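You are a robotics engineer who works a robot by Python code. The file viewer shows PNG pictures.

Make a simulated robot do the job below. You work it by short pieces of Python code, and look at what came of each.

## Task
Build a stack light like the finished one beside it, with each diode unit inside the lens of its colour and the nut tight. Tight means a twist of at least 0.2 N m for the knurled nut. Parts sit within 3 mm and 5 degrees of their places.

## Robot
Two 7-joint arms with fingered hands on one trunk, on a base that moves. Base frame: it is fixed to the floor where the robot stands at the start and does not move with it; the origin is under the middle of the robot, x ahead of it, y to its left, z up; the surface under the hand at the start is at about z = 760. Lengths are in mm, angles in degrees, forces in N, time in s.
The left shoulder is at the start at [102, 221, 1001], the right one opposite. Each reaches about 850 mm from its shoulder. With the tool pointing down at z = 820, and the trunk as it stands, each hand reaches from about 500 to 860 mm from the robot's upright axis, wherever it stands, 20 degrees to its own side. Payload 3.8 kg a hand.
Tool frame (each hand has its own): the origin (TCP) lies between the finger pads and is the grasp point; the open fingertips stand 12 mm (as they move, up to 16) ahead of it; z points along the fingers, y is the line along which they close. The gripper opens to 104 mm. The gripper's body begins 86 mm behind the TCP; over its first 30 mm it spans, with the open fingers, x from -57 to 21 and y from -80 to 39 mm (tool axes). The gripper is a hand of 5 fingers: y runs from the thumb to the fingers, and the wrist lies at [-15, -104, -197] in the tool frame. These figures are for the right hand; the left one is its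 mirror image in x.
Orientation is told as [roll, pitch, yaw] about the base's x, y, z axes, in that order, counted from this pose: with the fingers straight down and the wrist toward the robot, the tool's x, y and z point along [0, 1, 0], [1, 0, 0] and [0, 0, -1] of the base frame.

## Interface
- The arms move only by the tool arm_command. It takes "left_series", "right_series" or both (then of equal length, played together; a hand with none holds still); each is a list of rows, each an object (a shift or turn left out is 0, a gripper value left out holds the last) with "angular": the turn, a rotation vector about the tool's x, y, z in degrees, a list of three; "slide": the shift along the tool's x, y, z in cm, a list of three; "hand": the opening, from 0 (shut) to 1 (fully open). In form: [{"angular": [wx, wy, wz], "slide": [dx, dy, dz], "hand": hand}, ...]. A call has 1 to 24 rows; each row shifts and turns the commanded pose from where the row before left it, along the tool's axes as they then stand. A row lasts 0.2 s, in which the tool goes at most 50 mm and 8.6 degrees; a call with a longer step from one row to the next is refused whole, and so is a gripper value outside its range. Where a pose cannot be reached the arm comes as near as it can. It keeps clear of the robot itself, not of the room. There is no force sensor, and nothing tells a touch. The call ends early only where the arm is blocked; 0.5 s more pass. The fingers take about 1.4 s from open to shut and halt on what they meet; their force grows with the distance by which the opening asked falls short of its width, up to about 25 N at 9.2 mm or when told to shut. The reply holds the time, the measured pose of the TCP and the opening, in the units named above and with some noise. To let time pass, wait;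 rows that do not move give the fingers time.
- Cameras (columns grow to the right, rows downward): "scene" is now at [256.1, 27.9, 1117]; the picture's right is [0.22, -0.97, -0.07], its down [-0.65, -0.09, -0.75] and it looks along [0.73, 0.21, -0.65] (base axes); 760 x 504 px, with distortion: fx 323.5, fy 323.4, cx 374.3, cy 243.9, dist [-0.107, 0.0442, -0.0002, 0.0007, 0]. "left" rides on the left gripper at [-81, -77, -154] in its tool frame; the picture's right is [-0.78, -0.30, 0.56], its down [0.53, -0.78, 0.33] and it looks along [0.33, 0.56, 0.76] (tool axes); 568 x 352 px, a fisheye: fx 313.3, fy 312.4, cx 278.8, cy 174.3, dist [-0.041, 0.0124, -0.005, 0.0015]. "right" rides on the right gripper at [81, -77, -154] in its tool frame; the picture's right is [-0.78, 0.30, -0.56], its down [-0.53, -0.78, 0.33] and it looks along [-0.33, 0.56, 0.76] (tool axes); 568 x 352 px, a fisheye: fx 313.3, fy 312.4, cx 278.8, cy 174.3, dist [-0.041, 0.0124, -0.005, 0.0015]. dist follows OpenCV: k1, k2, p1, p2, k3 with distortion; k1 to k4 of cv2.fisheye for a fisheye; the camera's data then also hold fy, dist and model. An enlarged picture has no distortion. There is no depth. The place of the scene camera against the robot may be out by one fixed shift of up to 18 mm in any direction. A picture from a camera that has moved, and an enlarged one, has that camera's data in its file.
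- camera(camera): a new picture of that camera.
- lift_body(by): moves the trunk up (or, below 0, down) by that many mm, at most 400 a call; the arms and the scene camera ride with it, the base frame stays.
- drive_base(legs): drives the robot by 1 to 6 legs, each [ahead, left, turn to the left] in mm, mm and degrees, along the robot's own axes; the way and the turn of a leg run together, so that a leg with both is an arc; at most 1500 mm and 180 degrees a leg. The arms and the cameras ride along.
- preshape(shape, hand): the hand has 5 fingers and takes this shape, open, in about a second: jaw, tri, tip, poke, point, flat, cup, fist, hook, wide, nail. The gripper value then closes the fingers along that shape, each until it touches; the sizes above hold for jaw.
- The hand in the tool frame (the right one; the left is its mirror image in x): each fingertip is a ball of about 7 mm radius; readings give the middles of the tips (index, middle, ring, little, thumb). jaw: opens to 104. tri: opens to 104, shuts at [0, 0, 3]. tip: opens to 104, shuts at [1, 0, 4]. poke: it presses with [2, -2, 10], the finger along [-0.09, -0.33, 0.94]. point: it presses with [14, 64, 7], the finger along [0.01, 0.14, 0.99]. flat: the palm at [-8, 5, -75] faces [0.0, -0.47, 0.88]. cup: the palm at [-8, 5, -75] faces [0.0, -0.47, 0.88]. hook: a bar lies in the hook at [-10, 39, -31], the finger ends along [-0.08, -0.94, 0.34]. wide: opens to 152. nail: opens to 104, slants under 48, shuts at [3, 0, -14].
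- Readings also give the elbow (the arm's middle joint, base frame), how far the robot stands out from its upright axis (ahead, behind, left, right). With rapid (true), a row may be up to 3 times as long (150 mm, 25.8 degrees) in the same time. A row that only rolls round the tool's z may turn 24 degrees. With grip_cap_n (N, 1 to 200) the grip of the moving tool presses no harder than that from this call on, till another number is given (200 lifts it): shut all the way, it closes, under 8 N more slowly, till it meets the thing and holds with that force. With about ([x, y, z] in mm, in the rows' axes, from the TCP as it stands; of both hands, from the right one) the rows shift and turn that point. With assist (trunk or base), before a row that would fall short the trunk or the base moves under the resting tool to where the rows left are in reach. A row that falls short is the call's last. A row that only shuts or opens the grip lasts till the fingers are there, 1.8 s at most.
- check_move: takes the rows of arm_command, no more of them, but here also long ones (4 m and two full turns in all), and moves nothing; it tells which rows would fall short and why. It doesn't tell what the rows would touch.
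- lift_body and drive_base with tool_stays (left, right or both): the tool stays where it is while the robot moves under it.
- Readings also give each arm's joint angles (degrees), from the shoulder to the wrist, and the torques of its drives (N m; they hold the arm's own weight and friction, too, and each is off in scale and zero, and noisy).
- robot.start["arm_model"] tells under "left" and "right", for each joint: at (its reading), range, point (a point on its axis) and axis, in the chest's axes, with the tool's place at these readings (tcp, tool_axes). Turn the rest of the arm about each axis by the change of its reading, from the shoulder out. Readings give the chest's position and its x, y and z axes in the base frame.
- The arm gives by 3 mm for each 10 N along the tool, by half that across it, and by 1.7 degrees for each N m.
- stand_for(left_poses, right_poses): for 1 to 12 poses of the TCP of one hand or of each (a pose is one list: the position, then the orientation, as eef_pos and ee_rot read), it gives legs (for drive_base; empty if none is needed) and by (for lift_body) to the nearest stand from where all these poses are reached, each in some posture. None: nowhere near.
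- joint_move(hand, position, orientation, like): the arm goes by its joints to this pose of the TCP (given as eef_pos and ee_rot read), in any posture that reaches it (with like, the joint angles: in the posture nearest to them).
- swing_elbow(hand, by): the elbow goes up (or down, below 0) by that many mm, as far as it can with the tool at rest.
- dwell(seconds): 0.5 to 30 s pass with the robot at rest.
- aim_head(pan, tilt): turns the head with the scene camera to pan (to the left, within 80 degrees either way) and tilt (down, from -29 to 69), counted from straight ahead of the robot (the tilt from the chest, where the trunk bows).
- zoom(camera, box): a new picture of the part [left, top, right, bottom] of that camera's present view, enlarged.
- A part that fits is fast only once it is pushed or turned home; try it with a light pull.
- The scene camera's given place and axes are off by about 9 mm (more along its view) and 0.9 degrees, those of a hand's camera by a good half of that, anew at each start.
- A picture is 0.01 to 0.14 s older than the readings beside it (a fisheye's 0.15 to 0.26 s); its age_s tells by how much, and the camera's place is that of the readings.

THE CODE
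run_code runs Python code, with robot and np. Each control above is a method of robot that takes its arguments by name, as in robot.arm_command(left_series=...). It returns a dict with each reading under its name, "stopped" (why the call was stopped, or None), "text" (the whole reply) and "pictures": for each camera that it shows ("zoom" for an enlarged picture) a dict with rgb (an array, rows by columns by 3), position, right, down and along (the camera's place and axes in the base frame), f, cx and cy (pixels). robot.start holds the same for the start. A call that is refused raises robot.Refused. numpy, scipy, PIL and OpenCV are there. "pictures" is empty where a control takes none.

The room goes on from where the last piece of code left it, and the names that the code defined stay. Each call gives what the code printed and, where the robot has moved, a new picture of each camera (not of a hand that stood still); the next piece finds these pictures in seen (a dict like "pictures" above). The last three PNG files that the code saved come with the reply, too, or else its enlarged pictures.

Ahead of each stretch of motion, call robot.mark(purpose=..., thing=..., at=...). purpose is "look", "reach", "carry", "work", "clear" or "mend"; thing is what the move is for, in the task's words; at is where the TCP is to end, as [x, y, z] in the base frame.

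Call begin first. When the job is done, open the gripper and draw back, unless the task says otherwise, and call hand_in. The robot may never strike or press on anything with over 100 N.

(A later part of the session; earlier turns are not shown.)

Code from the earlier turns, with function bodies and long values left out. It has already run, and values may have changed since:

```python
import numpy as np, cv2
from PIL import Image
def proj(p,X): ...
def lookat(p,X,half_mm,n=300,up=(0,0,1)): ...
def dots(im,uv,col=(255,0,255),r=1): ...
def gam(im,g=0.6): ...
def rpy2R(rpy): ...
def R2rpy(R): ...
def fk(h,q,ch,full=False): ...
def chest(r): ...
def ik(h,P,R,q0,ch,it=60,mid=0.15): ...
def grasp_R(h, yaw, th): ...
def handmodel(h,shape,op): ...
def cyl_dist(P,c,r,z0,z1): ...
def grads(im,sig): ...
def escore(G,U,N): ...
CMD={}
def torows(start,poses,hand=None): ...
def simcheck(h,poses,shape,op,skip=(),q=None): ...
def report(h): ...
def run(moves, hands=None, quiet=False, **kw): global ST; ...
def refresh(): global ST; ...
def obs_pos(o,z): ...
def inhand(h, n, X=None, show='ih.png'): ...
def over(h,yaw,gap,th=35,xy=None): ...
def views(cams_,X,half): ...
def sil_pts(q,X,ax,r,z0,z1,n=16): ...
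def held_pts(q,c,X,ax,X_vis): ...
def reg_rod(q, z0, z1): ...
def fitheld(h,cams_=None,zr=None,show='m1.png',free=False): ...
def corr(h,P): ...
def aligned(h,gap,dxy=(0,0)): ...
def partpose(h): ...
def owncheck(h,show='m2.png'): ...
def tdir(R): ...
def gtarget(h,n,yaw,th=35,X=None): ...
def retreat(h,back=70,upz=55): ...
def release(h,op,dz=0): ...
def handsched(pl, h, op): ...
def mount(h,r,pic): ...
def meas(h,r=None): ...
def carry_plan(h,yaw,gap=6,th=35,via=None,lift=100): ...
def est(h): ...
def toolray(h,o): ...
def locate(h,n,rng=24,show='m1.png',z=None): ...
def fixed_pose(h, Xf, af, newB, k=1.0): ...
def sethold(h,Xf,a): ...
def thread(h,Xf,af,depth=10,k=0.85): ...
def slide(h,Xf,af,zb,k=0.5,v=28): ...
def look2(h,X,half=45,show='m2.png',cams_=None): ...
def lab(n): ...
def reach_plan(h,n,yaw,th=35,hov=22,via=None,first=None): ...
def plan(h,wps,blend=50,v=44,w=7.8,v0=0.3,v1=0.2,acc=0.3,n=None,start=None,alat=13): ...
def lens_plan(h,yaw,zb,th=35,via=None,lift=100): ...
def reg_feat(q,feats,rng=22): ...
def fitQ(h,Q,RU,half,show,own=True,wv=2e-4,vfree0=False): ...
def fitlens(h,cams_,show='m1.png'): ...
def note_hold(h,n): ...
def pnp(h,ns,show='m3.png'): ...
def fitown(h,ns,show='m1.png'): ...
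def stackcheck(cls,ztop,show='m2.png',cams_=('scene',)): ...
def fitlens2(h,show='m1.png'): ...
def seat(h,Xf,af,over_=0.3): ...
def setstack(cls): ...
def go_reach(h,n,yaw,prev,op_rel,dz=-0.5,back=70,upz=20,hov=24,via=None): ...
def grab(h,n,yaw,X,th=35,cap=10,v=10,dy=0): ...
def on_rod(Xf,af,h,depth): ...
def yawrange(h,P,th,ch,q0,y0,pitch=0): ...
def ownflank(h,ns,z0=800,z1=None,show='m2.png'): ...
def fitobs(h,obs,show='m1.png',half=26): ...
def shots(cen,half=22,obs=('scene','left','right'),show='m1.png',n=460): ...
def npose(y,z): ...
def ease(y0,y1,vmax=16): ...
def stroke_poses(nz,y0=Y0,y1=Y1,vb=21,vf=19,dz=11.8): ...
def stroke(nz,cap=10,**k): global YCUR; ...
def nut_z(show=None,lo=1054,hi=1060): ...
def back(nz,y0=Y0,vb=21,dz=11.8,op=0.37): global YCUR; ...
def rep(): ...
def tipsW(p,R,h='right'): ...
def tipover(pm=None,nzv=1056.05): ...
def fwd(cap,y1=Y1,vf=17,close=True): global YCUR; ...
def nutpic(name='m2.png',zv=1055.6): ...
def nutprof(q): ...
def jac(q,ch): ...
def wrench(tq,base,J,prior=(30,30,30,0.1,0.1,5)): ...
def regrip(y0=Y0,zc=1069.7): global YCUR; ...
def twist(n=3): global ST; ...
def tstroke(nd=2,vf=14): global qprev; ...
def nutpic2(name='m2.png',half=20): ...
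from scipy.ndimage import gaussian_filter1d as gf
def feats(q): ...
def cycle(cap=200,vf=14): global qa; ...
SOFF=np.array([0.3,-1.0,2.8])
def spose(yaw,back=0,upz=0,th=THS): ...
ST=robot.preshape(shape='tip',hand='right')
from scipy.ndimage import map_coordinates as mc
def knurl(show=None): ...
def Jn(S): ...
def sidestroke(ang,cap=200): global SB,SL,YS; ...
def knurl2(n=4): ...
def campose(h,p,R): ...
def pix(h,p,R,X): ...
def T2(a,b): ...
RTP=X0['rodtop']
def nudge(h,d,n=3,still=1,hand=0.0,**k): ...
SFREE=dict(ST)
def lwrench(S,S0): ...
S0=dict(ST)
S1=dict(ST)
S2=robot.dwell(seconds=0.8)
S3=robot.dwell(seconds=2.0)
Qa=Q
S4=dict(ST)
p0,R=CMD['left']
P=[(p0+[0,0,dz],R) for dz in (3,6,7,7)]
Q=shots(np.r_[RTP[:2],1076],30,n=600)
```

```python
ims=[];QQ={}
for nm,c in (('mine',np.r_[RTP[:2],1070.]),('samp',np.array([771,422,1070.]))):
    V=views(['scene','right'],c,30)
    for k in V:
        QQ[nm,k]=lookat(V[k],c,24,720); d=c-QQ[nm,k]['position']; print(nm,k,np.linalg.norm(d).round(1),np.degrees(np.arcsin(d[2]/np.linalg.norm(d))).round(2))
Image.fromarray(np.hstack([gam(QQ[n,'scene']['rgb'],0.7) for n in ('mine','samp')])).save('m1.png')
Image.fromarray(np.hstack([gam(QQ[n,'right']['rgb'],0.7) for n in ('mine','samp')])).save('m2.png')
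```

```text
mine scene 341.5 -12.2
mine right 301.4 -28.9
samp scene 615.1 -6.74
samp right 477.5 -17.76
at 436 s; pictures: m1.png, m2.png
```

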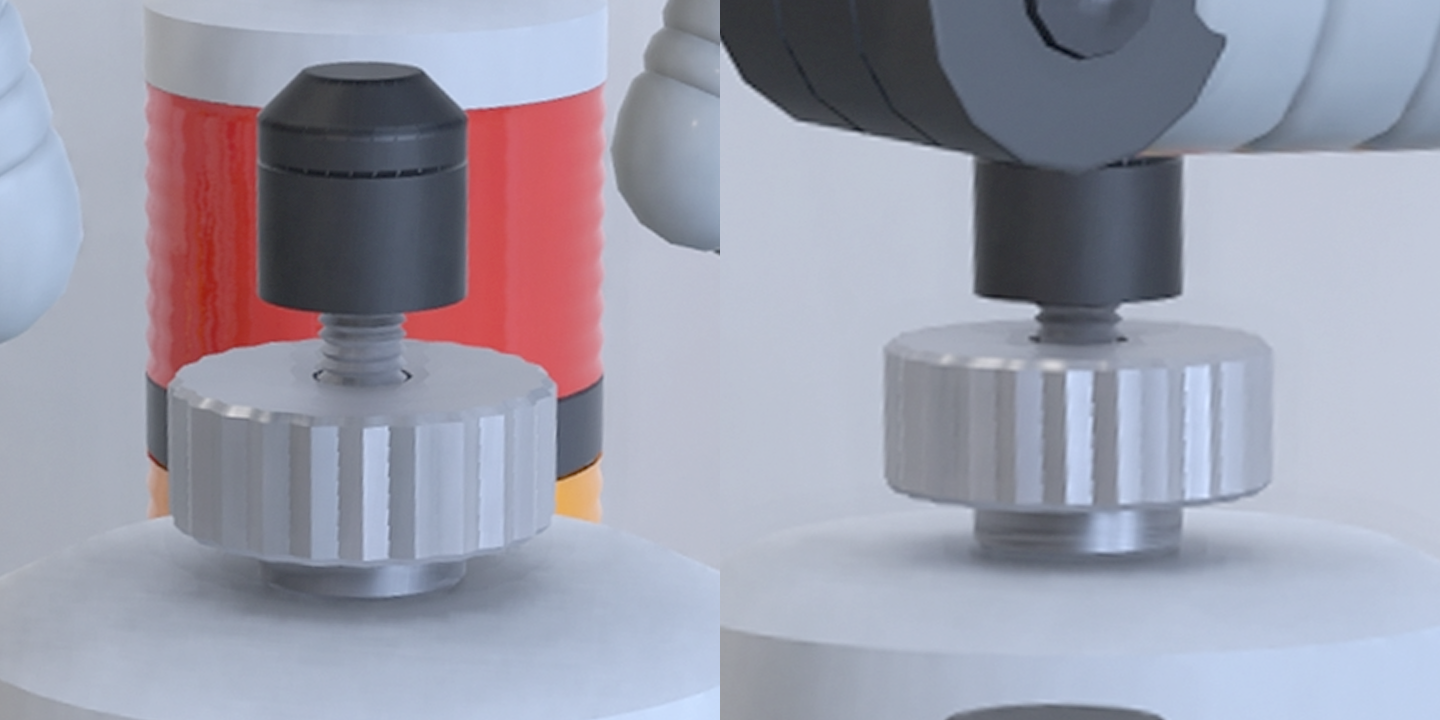

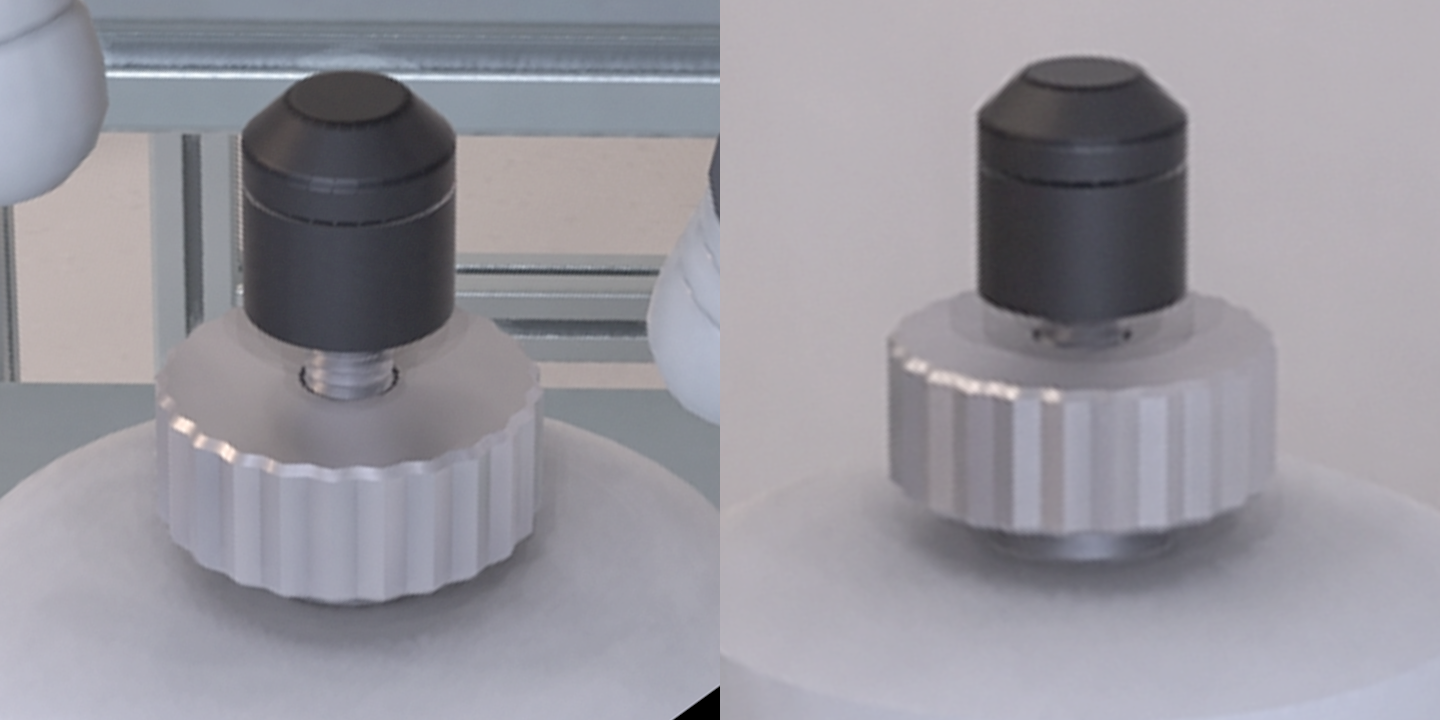

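```python
p0,R=CMD['left']; ZT=1068.9
robot.mark(purpose='reach',thing='knurled nut',at=[514.7,316.9,1070.2])
G=np.array([p0[0]+0.1,p0[1]+0.4,ZT])
P=[(p0+(G-p0)*s,R) for s in (0.3,0.7,0.95,1.0)]+[(G,R)]
run({'left':P},{'left':[0.4,0.38,0.35,0.35,0.0]},grip_cap_n=9)
T0=robot.dwell(seconds=0.8); ST=T0; print(T0['left_joint torques'],T0['left_fingertips'][0],T0['left_fingertips'][4],T0['left_eef_pos'])
Qa=shots(np.r_[RTP[:2],1067],26,n=600)
```

```text
left t 437.9 pos [ 515.02  317.88 1071.22] err [0.3 1.3 2.3] rot err [-0.34, 0.08, 0.02] open 22.9 q [124.  42. -66.  91.  96. -88.  12.] chest z 1020.9
[13.67, -1.35, 6.5, -0.72, -0.1, 1.18, 0.03] [-1.1, 16.9, 2.9] [-0.6, -17.9, 2.8] [514.2, 319.1, 1073.0]
at 439 s; pictures: scene, left, m1.png
```

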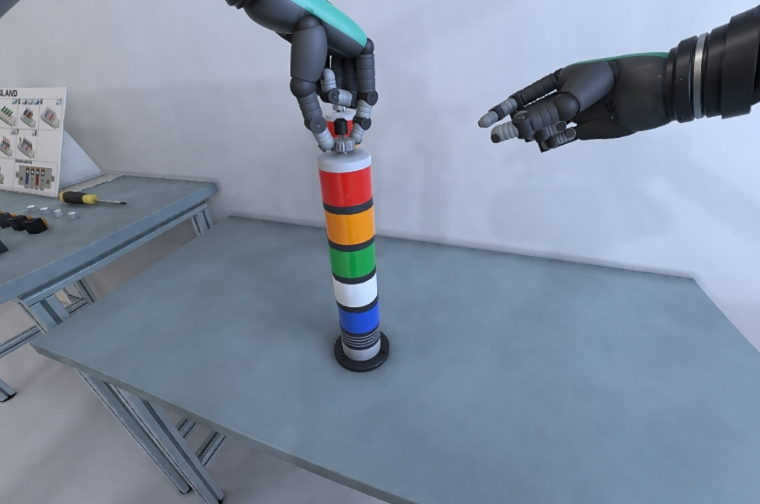

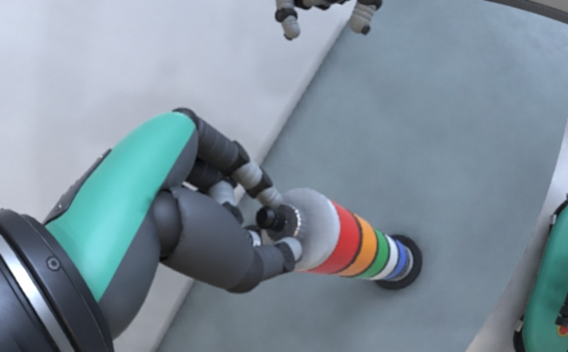

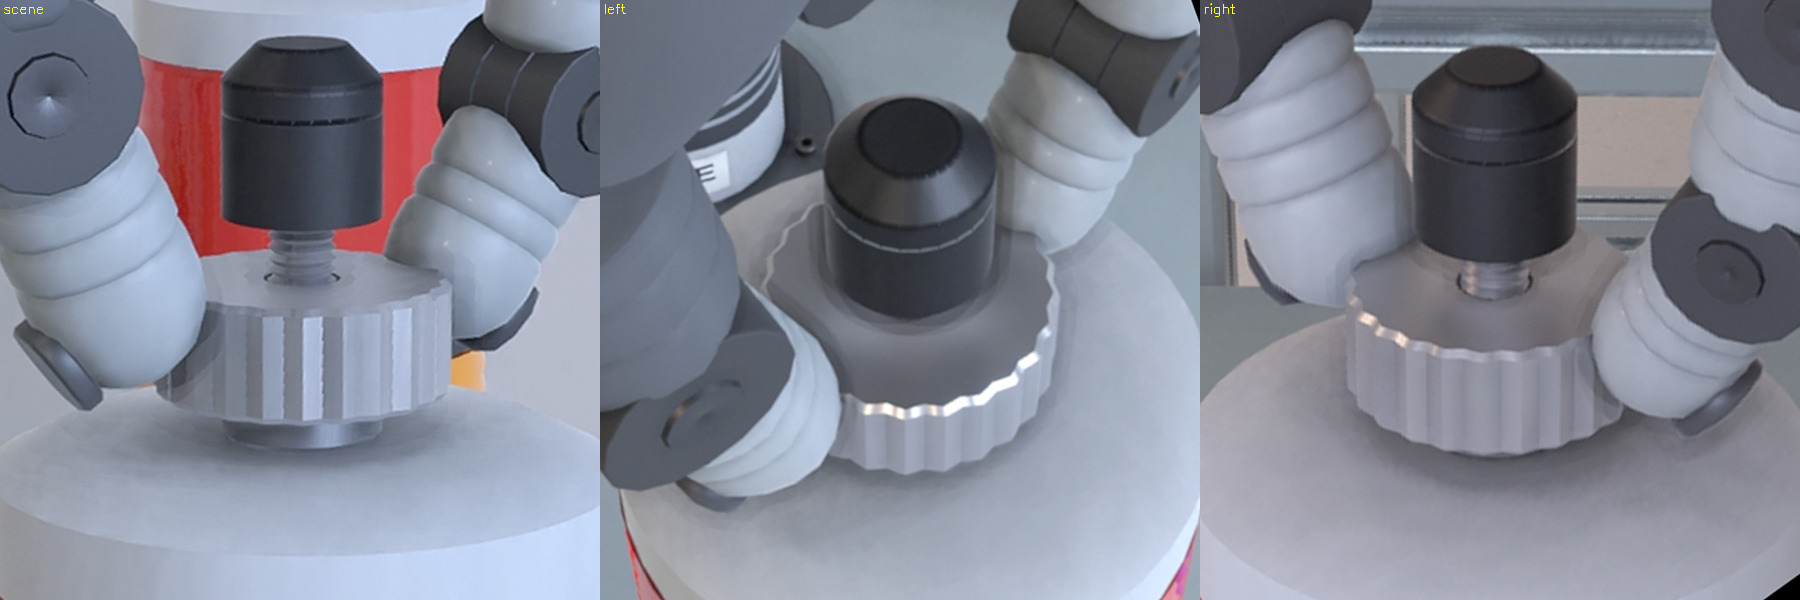

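```python
robot.mark(purpose='work',thing='knurled nut',at=[514.7,316.9,1068.0])
nudge('left',[0,0,-8.0],n=5,still=1)
T1=dict(ST); print(lwrench(T1,T0),T1['left_joint torques'],T1['left_fingertips'][0],T1['left_fingertips'][4])
Q=shots(np.r_[RTP[:2],1067],26,n=600)
Image.fromarray(np.vstack([np.hstack([gam(Z[k]['rgb'],0.75) for k in ('scene','left','right')]) for Z in (Qa,Q)])).save('m1.png')
```

```text
left t 440.0 pos [ 515.05  316.97 1069.02] err [0.4 0.4 8.1] rot err [-0.44, -0.25, 0.2] open 22.5 q [123.  43. -65.  91.  95. -87.  12.] chest z 1021.1
[-1.04 -0.9  -8.92 -0.02  0.03  0.01] [9.46, -2.17, 3.12, 0.1, 0.32, 0.21, 0.02] [-1.1, 16.9, 2.9] [-0.6, -17.9, 2.8]
at 440 s; pictures: scene, m1.png
```

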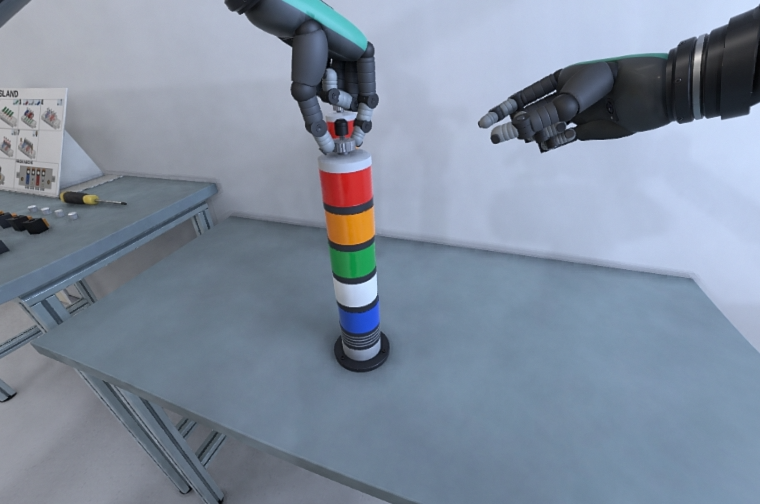

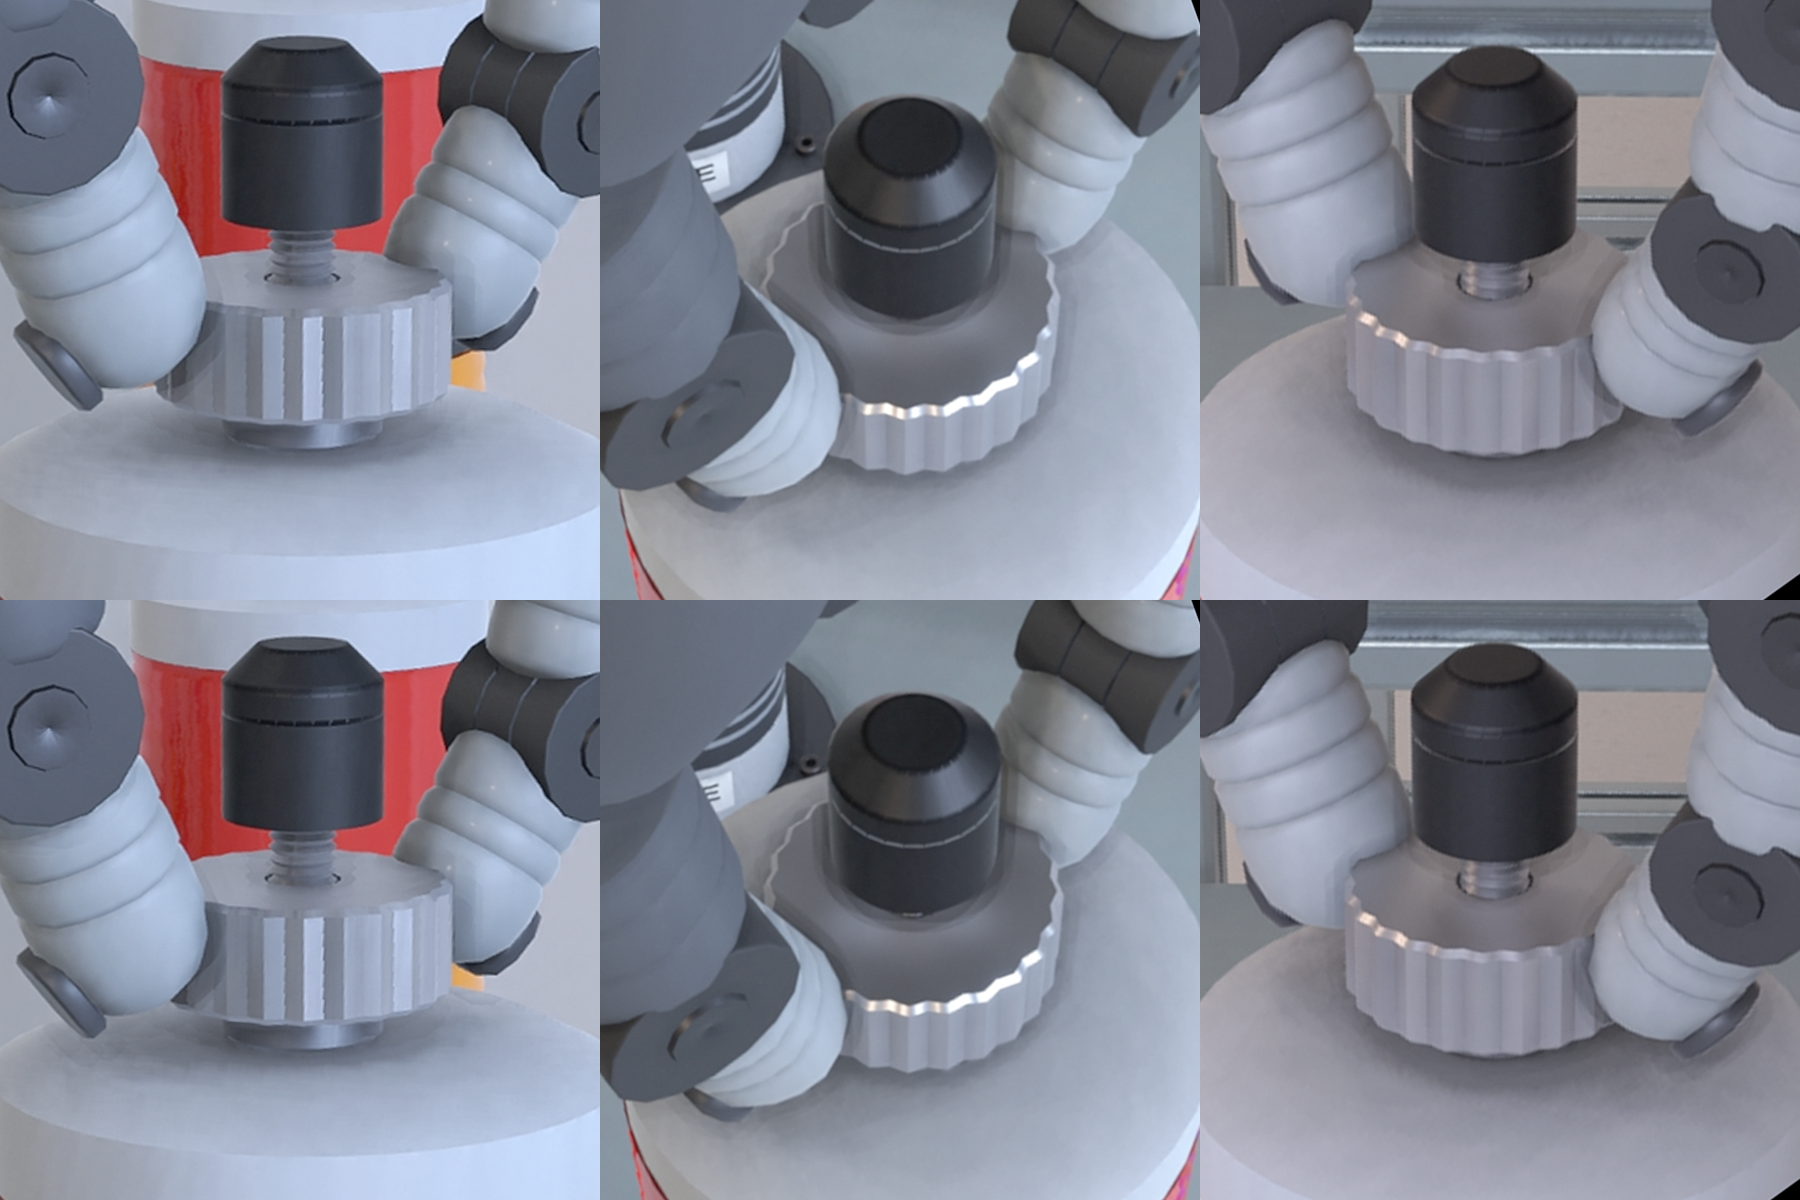

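```python
Qb=Q
run({'left':[CMD['left']]},{'left':0.0},grip_cap_n=6)
T2_=robot.dwell(seconds=1.0); ST=T2_; print(lwrench(T2_,T0),T2_['left_joint torques'],T2_['left_fingertips'][0],T2_['left_fingertips'][4],T2_['left_opening'],T2_['left_eef_pos'])
Q=shots(np.r_[RTP[:2],1067],26,n=600)
Image.fromarray(np.vstack([np.hstack([gam(Z[k]['rgb'],0.75) for k in ('scene','right')]) for Z in (Qb,Q)])).save('m1.png')
```

```text
left t 440.7 pos [ 515.28  316.66 1068.4 ] err [0.6 0.1 7.5] rot err [-0.41, -0.18, 0.15] open 21.7 q [123.  43. -65.  91.  95. -87.  12.] chest z 1021.0
[-1.88  0.45 -6.64 -0.04 -0.01  0.04] [10.39, -1.22, 4.2, 0.15, 0.19, 0.2, 0.02] [-0.3, 17.1, 2.6] [0.6, -19.0, 2.5] 22.4 [514.6, 318.0, 1067.2]
at 442 s; pictures: scene, m1.png
```

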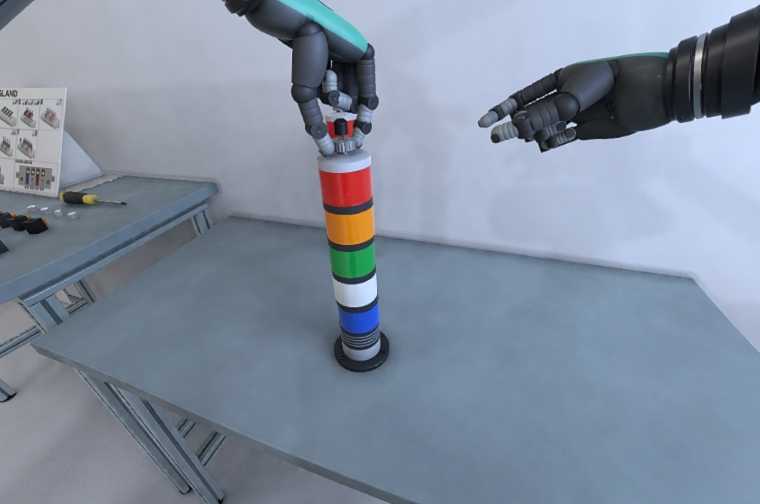

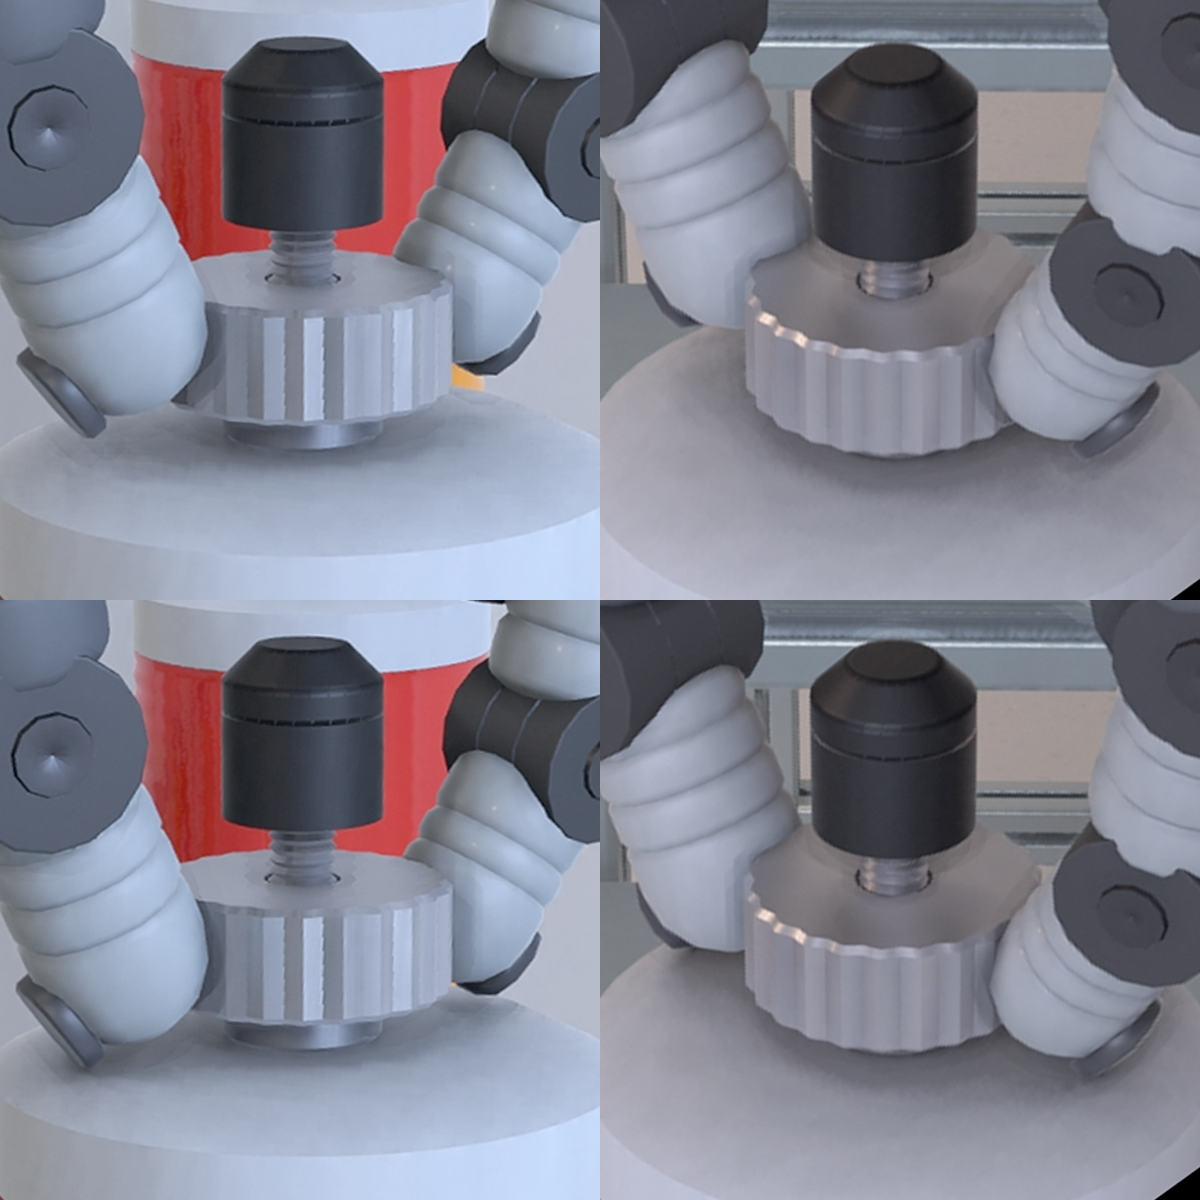

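```python
THS=70; THL=76; CN=np.array([514.4,317.7,1064.6])
def spose(yaw,back=0,upz=0,th=None):
    R=grasp_R('right',yaw,th or THS); f=R[:,2]*[1,1,0]; f/=np.linalg.norm(f); return (CN-R@SOFF-f*back+np.array([0,0,upz]),R)
def lpose(yaw,D,upz=0,lead=0):
    R=grasp_R('left',yaw,THL); f=R[:,2]*[1,1,0]; f/=np.linalg.norm(f)
    return (CN-f*D+R[:,1]*lead-R@np.array([0,-0.5,3.3])-np.array([0,0.6,1.2])+np.array([0,0,upz]),R)
YB0=12
p0,R0=CMD['left']
pre=[(p0+[0,0,3.5],R0),(p0+[0,0,7.5],R0)]
plL=plan('left',[(p0+[4,7,22],grasp_R('left',-31,12)),lpose(0,50,14),lpose(YB0,40,2),lpose(YB0,23,0)],blend=14,start=pre[-1])
plR=plan('right',[spose(YB0,50,8),spose(YB0,0.3,0.3)],blend=30,v=30)
print(len(plL),len(plR))
PL=pre+plL; PR=[CMD['right']]*(len(PL)-len(plR))+plR
for (p,R),(p2,R2) in zip(PL,PR): print(np.round(p,0),np.round(R2rpy(R),0),round(np.linalg.norm(p[:2]-CN[:2])),'|',np.round(p2,0))
simcheck('left',PL,'tip',44,skip=('nut','cap')); simcheck('right',plR,'tip',44,skip=('nut','cap'))
# with the push and the swing appended
sw=[4,8,12,16,20]
PL2=PL+[lpose(YB0,8)]+[lpose(YB0-a,8,0,3) for a in sw]; PR2=PR+[PR[-1]]+[spose(YB0-a,0.3,0.3) for a in sw]
idx=list(range(1,len(PL),2))+list(range(len(PL)-1,len(PL2))); idx=sorted(set(idx))
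r=robot.check_move(left_series=torows(CMD['left'],[PL2[i] for i in idx]),right_series=torows(CMD['right'],[PR2[i] for i in idx])); print(r['text'][:1200])
# hand-to-hand and hand-to-cap clearance in my model
def world(h,P,op):
    m=handmodel(h,'tip',op); return P[0]+m[:,:3]@P[1].T, m[:,3]
A,ra=world('left',lpose(YB0,15.5),1); B,rb=world('right',spose(YB0),14)
d=np.linalg.norm(A[:,None]-B[None],axis=2)-ra[:,None]-rb[None]; print('hands',d.min().round(1))
for W,r_ in ((A,ra),(B,rb)): print('cap',(cyl_dist(W,CN[:2],7,1074.4,1089.5)-r_).min().round(1),'cover',np.sort(cyl_dist(W,CN[:2],28,760,1054.3)-r_)[:4].round(1))
print('cap on the way',[round(float((cyl_dist(world('left',P,44)[0],CN[:2],7,1074.4,1089.5)-ra).min())) for P in PL])
```

```text
17 10
[ 515.  317. 1064.] [0. 0. 0.] 1 | [ 560.  170. 1075.]
[ 515.  317. 1068.] [0. 0. 0.] 1 | [ 560.  170. 1075.]
[ 515.  317. 1069.] [-1.  0. -2.] 1 | [ 560.  170. 1075.]
[ 515.  318. 1071.] [-2.  1. -6.] 1 | [ 560.  170. 1075.]
[ 516.  320. 1074.] [ -5.   1. -12.] 3 | [ 560.  170. 1075.]
[ 517.  323. 1077.] [-10.   0. -19.] 6 | [ 560.  170. 1075.]
[ 518.  327. 1080.] [-16.  -1. -23.] 10 | [ 560.  170. 1075.]
[ 518.  332. 1082.] [-23.  -2. -24.] 15 | [ 560.  170. 1075.]
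[ 518.  337. 1082.] [-30.  -4. -22.] 20 | [ 560.  170. 1075.]
[ 517.  342. 1081.] [-38.  -4. -19.] 25 | [ 558.  176. 1075.]
[ 517.  347. 1081.] [-45.  -4. -15.] 30 | [ 554.  187. 1075.]
[ 516.  352. 1080.] [-52.  -4. -12.] 35 | [ 548.  203. 1074.]
[ 516.  357. 1080.] [-59.  -4.  -8.] 40 | [ 541.  223. 1074.]
[ 515.  362. 1079.] [-66.  -2.  -4.] 44 | [ 535.  242. 1073.]
[ 514.  366. 1077.] [-72.  -1.  -0.] 48 | [ 528.  264. 1072.]
[ 512.  366. 1074.] [-76.  -0.   4.] 48 | [ 522.  284. 1070.]
[ 508.  361. 1070.] [-76.   0.   9.] 44 | [ 519.  299. 1068.]
[ 508.  351. 1066.] [-76.   0.  12.] 34 | [ 517.  310. 1066.]
[ 509.  343. 1064.] [-76.   0.  12.] 26 | [ 516.  315. 1065.]
left 19 rows; joint margin (27, 6, 6) ikerr 0.0 qend [ 46.  42.  -1. 114. 102. -44.  21.] clear [('stack', (-3, 0)), ('rod', (9, 8)), ('table', (15, 18)), ('samp', (156, 10))]
right 10 rows; joint margin (40, 4, 1) ikerr 0.0 qend [117.  31. -73.  97. -90.  58. -61.] clear [('stack', (-10, 9)), ('rod', (12, 8)), ('samp', (206, 9)), ('table', (209, 0))]
every row is in reach
left fingertips at the last pose, as now bent (base frame): [[532.0, 322.0, 1077.0], [530.0, 387.0, 1075.0], [539.0, 396.0, 1061.0], [546.0, 402.0, 1053.0], [503.0, 331.0, 1057.0]]
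right fingertips at the last pose, as now bent (base frame): [[538.0, 308.0, 1048.0], [500.0, 270.0, 1077.0], [487.0, 260.0, 1069.0], [478.0, 252.0, 1063.0], [491.0, 326.0, 1081.0]]
hands 1.2
cap 2.7 cover [-3.3 -3.   0.8  6.1]
cap -2.4 cover [-5.8 -5.3 -4.8 -0.4]
cap on the way [4, 8, 9, 11, 14, 13, 10, 7, 5, 6, 8, 13, 19, 25, 30, 32, 29, 21, 15]
at 442 s; pictures: scene
```

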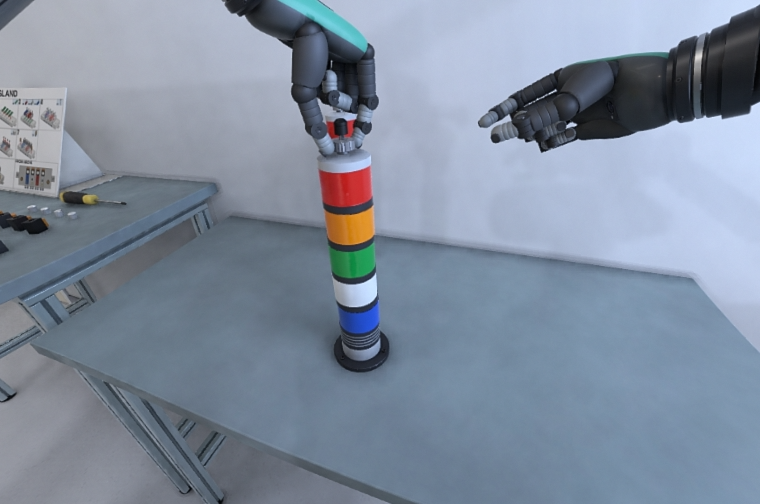

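```python
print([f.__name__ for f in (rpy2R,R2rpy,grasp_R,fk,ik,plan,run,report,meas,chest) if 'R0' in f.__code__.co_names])
R0=np.array([[0,1,0],[1,0,0],[0,0,-1.]]).T
print(R2rpy(CMD['left'][1]),ST['left_ee_rot'],R2rpy(CMD['right'][1]),ST['right_ee_rot']); print(grasp_R('right',0,60))
pc,Rc=CMD['left']
pre=[(pc+[0,0,3.5],Rc),(pc+[0,0,7.5],Rc)]
plL=plan('left',[(pc+[6,9,16],grasp_R('left',-31,12)),lpose(0,52,14),lpose(YB0,40,2),lpose(YB0,23,0)],blend=14,start=pre[-1])
plR=plan('right',[spose(YB0,50,8),spose(YB0,0.3,0.3)],blend=30,v=30)
print(len(plL),len(plR))
PL=pre+plL; PR=[CMD['right']]*(len(PL)-len(plR))+plR
for (p,R),(p2,R2) in zip(PL,PR): print(np.round(p,0),np.round(R2rpy(R),0),round(np.linalg.norm(p[:2]-CN[:2])),'|',np.round(p2,0))
simcheck('left',PL,'tip',44,skip=('nut','cap')); simcheck('right',plR,'tip',44,skip=('nut','cap'))
PL2=PL+[lpose(YB0,8)]+[lpose(YB0-a,8,0,3) for a in sw]; PR2=PR+[PR[-1]]+[spose(YB0-a,0.3,0.3) for a in sw]
idx=list(range(1,len(PL),2))+list(range(len(PL)-1,len(PL2))); idx=sorted(set(idx))
r=robot.check_move(left_series=torows(CMD['left'],[PL2[i] for i in idx]),right_series=torows(CMD['right'],[PR2[i] for i in idx])); print(r['text'][:1200])
A,ra=world('left',lpose(YB0,15.5),1); B,rb=world('right',spose(YB0),14)
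d=np.linalg.norm(A[:,None]-B[None],axis=2)-ra[:,None]-rb[None]; print('hands',d.min().round(1))
for W,r_ in ((A,ra),(B,rb)): print('cap',(cyl_dist(W,CN[:2],7,1074.4,1089.5)-r_).min().round(1),'cover',np.sort(cyl_dist(W,CN[:2],28,760,1054.3)-r_)[:4].round(1))
print('cap on the way',[round(float((cyl_dist(world('left',P,44)[0],CN[:2],7,1074.4,1089.5)-ra).min())) for P in PL])
print('cover on the way',[round(float((cyl_dist(world('left',P,44)[0],CN[:2],28,760,1054)-ra).min())) for P in PL])
```

```text
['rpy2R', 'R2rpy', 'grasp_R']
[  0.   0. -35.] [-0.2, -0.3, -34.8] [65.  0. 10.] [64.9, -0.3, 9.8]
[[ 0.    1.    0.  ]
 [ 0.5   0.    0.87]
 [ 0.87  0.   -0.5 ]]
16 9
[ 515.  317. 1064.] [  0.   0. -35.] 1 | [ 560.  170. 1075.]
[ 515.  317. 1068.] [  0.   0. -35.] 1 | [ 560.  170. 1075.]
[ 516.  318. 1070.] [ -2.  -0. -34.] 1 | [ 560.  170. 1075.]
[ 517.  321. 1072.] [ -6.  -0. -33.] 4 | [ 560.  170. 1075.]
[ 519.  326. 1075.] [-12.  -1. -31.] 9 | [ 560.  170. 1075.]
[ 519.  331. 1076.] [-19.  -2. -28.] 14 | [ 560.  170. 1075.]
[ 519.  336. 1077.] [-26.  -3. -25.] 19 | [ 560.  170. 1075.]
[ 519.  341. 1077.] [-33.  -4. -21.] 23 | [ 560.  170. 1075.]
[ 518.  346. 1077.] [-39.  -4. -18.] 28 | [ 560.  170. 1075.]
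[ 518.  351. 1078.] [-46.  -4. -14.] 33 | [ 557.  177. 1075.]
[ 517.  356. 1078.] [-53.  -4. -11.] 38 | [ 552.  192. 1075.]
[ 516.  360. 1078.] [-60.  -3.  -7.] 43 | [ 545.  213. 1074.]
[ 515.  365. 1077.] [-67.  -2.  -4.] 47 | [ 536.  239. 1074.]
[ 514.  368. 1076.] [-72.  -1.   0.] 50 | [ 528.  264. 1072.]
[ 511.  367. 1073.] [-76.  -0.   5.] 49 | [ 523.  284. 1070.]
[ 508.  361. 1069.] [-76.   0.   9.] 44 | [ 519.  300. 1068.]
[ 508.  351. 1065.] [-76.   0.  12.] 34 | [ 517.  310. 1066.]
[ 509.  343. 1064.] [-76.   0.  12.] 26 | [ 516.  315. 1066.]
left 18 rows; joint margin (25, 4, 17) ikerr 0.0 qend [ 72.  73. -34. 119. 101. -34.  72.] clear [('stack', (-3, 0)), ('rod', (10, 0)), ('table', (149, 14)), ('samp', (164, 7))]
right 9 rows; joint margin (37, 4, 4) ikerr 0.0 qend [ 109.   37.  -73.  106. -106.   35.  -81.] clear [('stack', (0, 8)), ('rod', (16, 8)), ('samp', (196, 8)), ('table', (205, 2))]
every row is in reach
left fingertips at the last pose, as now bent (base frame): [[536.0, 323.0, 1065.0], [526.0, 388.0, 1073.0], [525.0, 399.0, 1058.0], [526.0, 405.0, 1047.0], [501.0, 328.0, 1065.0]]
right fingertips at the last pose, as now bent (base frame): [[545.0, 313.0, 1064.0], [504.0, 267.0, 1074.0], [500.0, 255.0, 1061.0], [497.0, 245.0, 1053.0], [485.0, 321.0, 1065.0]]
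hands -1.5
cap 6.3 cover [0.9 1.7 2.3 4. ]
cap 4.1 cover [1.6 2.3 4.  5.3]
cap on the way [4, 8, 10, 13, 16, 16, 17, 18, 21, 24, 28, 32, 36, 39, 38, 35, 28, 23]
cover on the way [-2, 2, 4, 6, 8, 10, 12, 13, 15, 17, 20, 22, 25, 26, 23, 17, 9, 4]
at 442 s; pictures: scene
```

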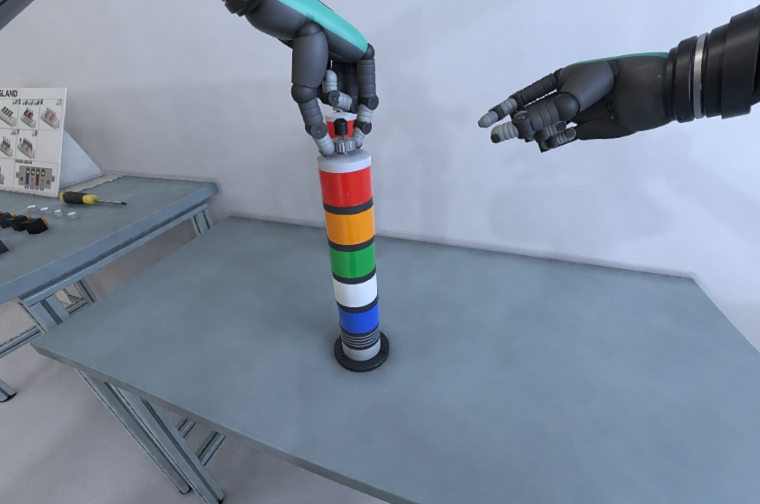

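```python
plR=plan('right',[spose(YB0,50,8),spose(YB0,1.2,0.6)],blend=30,v=30)
PL=pre+plL[:-1]+[lpose(YB0,25,0.3)]; PL=PL+[PL[-1]]; PR=[CMD['right']]*(len(PL)-len(plR)-1)+plR+[plR[-1]]
HL=[0.0,0.36]+[0.42]*6+[0.3,0.18,0.08]+[0.015]*(len(PL)-11)
robot.mark(purpose='reach',thing='knurled nut',at=[round(float(v),1) for v in PR[-1][0]])
run({'left':PL,'right':PR},{'left':HL,'right':[0.4]*len(PR)})
print(ST['left_fingertips'][0],ST['left_fingertips'][4],ST['right_fingertips'][0],ST['right_fingertips'][4]); U0=dict(ST)
def both_over():
    Q=shots(np.r_[CN[:2],1066],40,n=600); ims=[]
    for k in ['scene','left','right']:
        q=Q[k]; im=gam(q['rgb'],0.75).copy()
        for h,b in (('left',np.array([0,0.6,1.2])),('right',np.zeros(3))):
            for c in tipsW(CMD[h][0]+b,CMD[h][1],h):
                d=c-q['position']; d/=np.linalg.norm(d); a=np.cross(d,[0,0,1]); a/=np.linalg.norm(a); b_=np.cross(d,a)
                t=np.linspace(0,2*np.pi,36); im=dots(im,proj(q,c+7*(np.outer(np.cos(t),a)+np.outer(np.sin(t),b_))),r=0.8)
        t=np.linspace(0,2*np.pi,50); im=dots(im,proj(q,np.c_[CN[0]+13*np.cos(t),CN[1]+13*np.sin(t),np.full(50,1068.9)]),r=0.8)
        ims.append(im)
    Image.fromarray(np.hstack(ims)).save('m1.png'); return Q
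Q=both_over()
```

```text
left t 445.9 pos [ 510.97  346.27 1068.27] err [1.9 1.5 3.8] rot err [-0.25, -0.05, 0.17] open 0.0 q [ 94.  79. -58. 118. 109. -29.  69.] chest z 1019.4
right t 445.9 pos [ 516.93  312.56 1067.03] err [ 0.7 -1.5  1.1] rot err [-0.29, 0.03, -0.06] open 42.0 q [ 114.   38.  -77.  106. -104.   33.  -80.] chest z 1019.4
[-1.4, 5.8, 3.9] [-0.2, -4.3, 3.5] [0.5, 28.7, 4.7] [-0.4, -28.7, 3.5]
at 446 s; pictures: scene, right, left, m1.png
```

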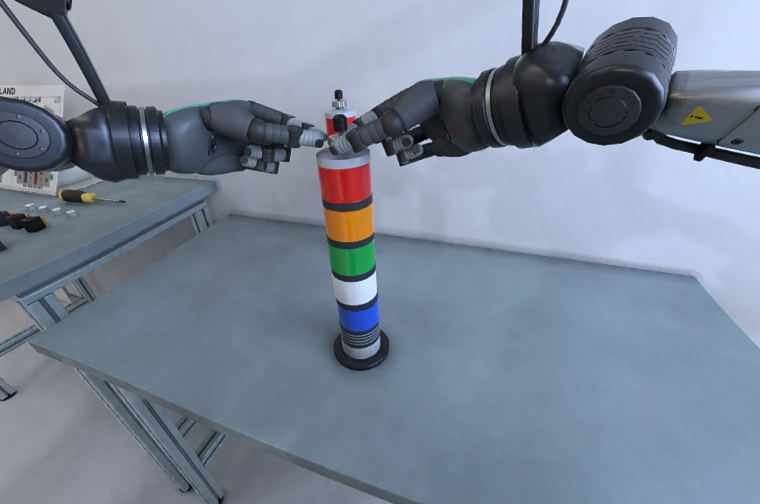

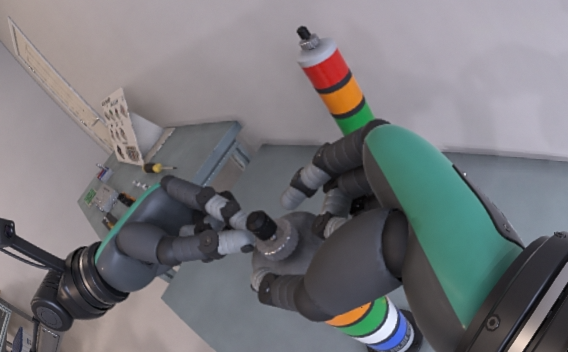

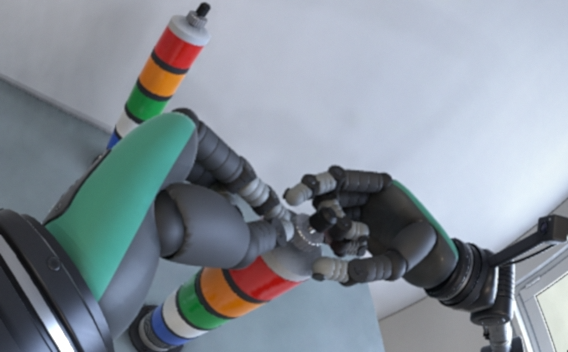

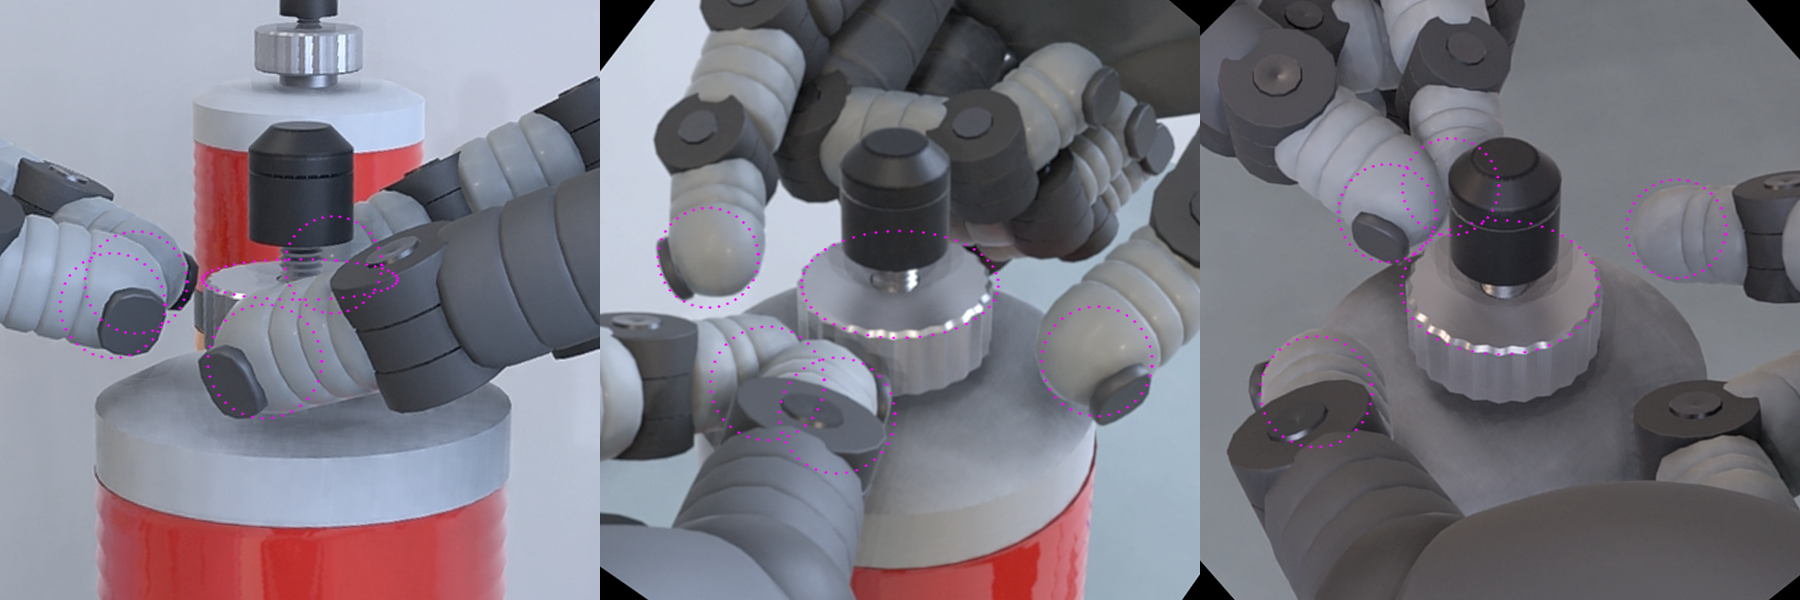

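```python
def knurl3(cam,w0,w1):
    cen=np.r_[CN[:2],1071]; V=views([cam],cen,30); q=lookat(V[cam],cen,22,660)
    g=q['rgb'].astype(float).mean(2); d=q['position']-cen; a0=np.arctan2(d[1],d[0]); G=grads(q['rgb'],1.5)
    U=[];N=[]
    for r,z,a,b in ((7,1074.4,-80,80),(6.9,1083.4,-70,70),(4,1089.4,100,260)):
        t=a0+np.radians(np.linspace(a,b,24)); uv=proj(q,np.c_[CN[0]+r*np.cos(t),CN[1]+r*np.sin(t),np.full(24,z)])
        tt=np.gradient(uv,axis=0); tt/=np.linalg.norm(tt,axis=1)[:,None]; U.append(uv); N.append(np.c_[tt[:,1],-tt[:,0]])
    for s in (-1,1):
        t=a0+s*np.pi/2; uv=proj(q,np.c_[np.full(24,CN[0]+7*np.cos(t)),np.full(24,CN[1]+7*np.sin(t)),np.linspace(1075,1085,24)]); U.append(uv); N.append(np.tile([1.,0],(24,1)))
    U=np.vstack(U);N=np.vstack(N)
    b=max(((escore(G,U+[a,c],N),a,c) for a in range(-60,61,2) for c in range(-60,61,2)))
    b=max(((escore(G,U+[a,c],N),a,c) for a in b[1]+np.arange(-2,2.1,0.5) for c in b[2]+np.arange(-2,2.1,1))); off=np.array(b[1:],float)
    t=np.radians(np.arange(w0,w1,0.25)); prof=0
    for z in np.arange(1061,1067,0.25):
        uv=proj(q,np.c_[CN[0]+12.7*np.cos(t),CN[1]+12.7*np.sin(t),np.full(len(t),z)])+off; prof=prof+mc(g,[uv[:,1],uv[:,0]],order=1)
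    prof=prof-gf(prof,40); c=(prof*np.hanning(len(t))*np.exp(-1j*24*t)).sum(); ph=-np.degrees(np.angle(c))/24
    im=dots(gam(q['rgb'],0.7).copy(),U+off,r=0.9)
    tt=np.radians(np.arange(int(w0/15)*15,w1+1,15)); im=dots(im,proj(q,np.c_[CN[0]+12.7*np.cos(tt),CN[1]+12.7*np.sin(tt),np.full(len(tt),1064)])+off,r=2)
    return round(float(ph),1),im
KR0=knurl3('right',235,295); KL0=knurl3('left',110,160); print(KR0[0],KL0[0])
Image.fromarray(np.hstack([KR0[1],KL0[1]])).save('m2.png')
robot.mark(purpose='work',thing='knurled nut',at=[round(float(v),1) for v in spose(YB0-10)[0]])
run({'right':[CMD['right']]},{'right':[0.0]},grip_cap_n=200)
UL=-1.8
PLp=[lpose(YB0,D,u,-1.0) for D,u in ((21,UL*0.8),(16.5,UL),(12,UL),(8.5,UL),(7,UL))]
run({'left':PLp},{'left':0.015}); U1=dict(ST)
def lforce(S,S0):
    w=lwrench(S,S0); y=np.radians(S['left_ee_rot'][2]); return np.round([w[0]*np.sin(y)-w[1]*np.cos(y), w[0]*np.cos(y)+w[1]*np.sin(y), w[2]],1)
print('push,drag,up',lforce(U1,U0),ST['left_fingertips'][0],ST['left_fingertips'][4],ST['right_fingertips'][0],ST['right_fingertips'][4],ST['right_eef_pos'])
Q=shots(np.r_[CN[:2],1068],34,n=600)
```

```text
5.9 -5.9
right t 447.6 pos [ 516.97  312.97 1067.16] err [ 0.8 -1.1  1.3] rot err [-0.29, -0.0, -0.05] open 18.9 q [ 114.   38.  -77.  106. -104.   33.  -80.] chest z 1019.3
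left t 448.9 pos [ 510.11  337.86 1067.66] err [-1.7 10.9  5.3] rot err [-0.37, -0.18, 0.36] open 0.0 q [ 94.  77. -58. 119. 105. -29.  73.] chest z 1018.7
push,drag,up [17.2  2.8 -0.9] [-1.1, 4.6, 4.0] [1.5, -4.9, 3.5] [0.5, 15.6, 3.7] [0.1, -18.5, 2.9] [516.4, 313.8, 1067.5]
at 449 s; pictures: scene, right, left, m2.png, m1.png
```

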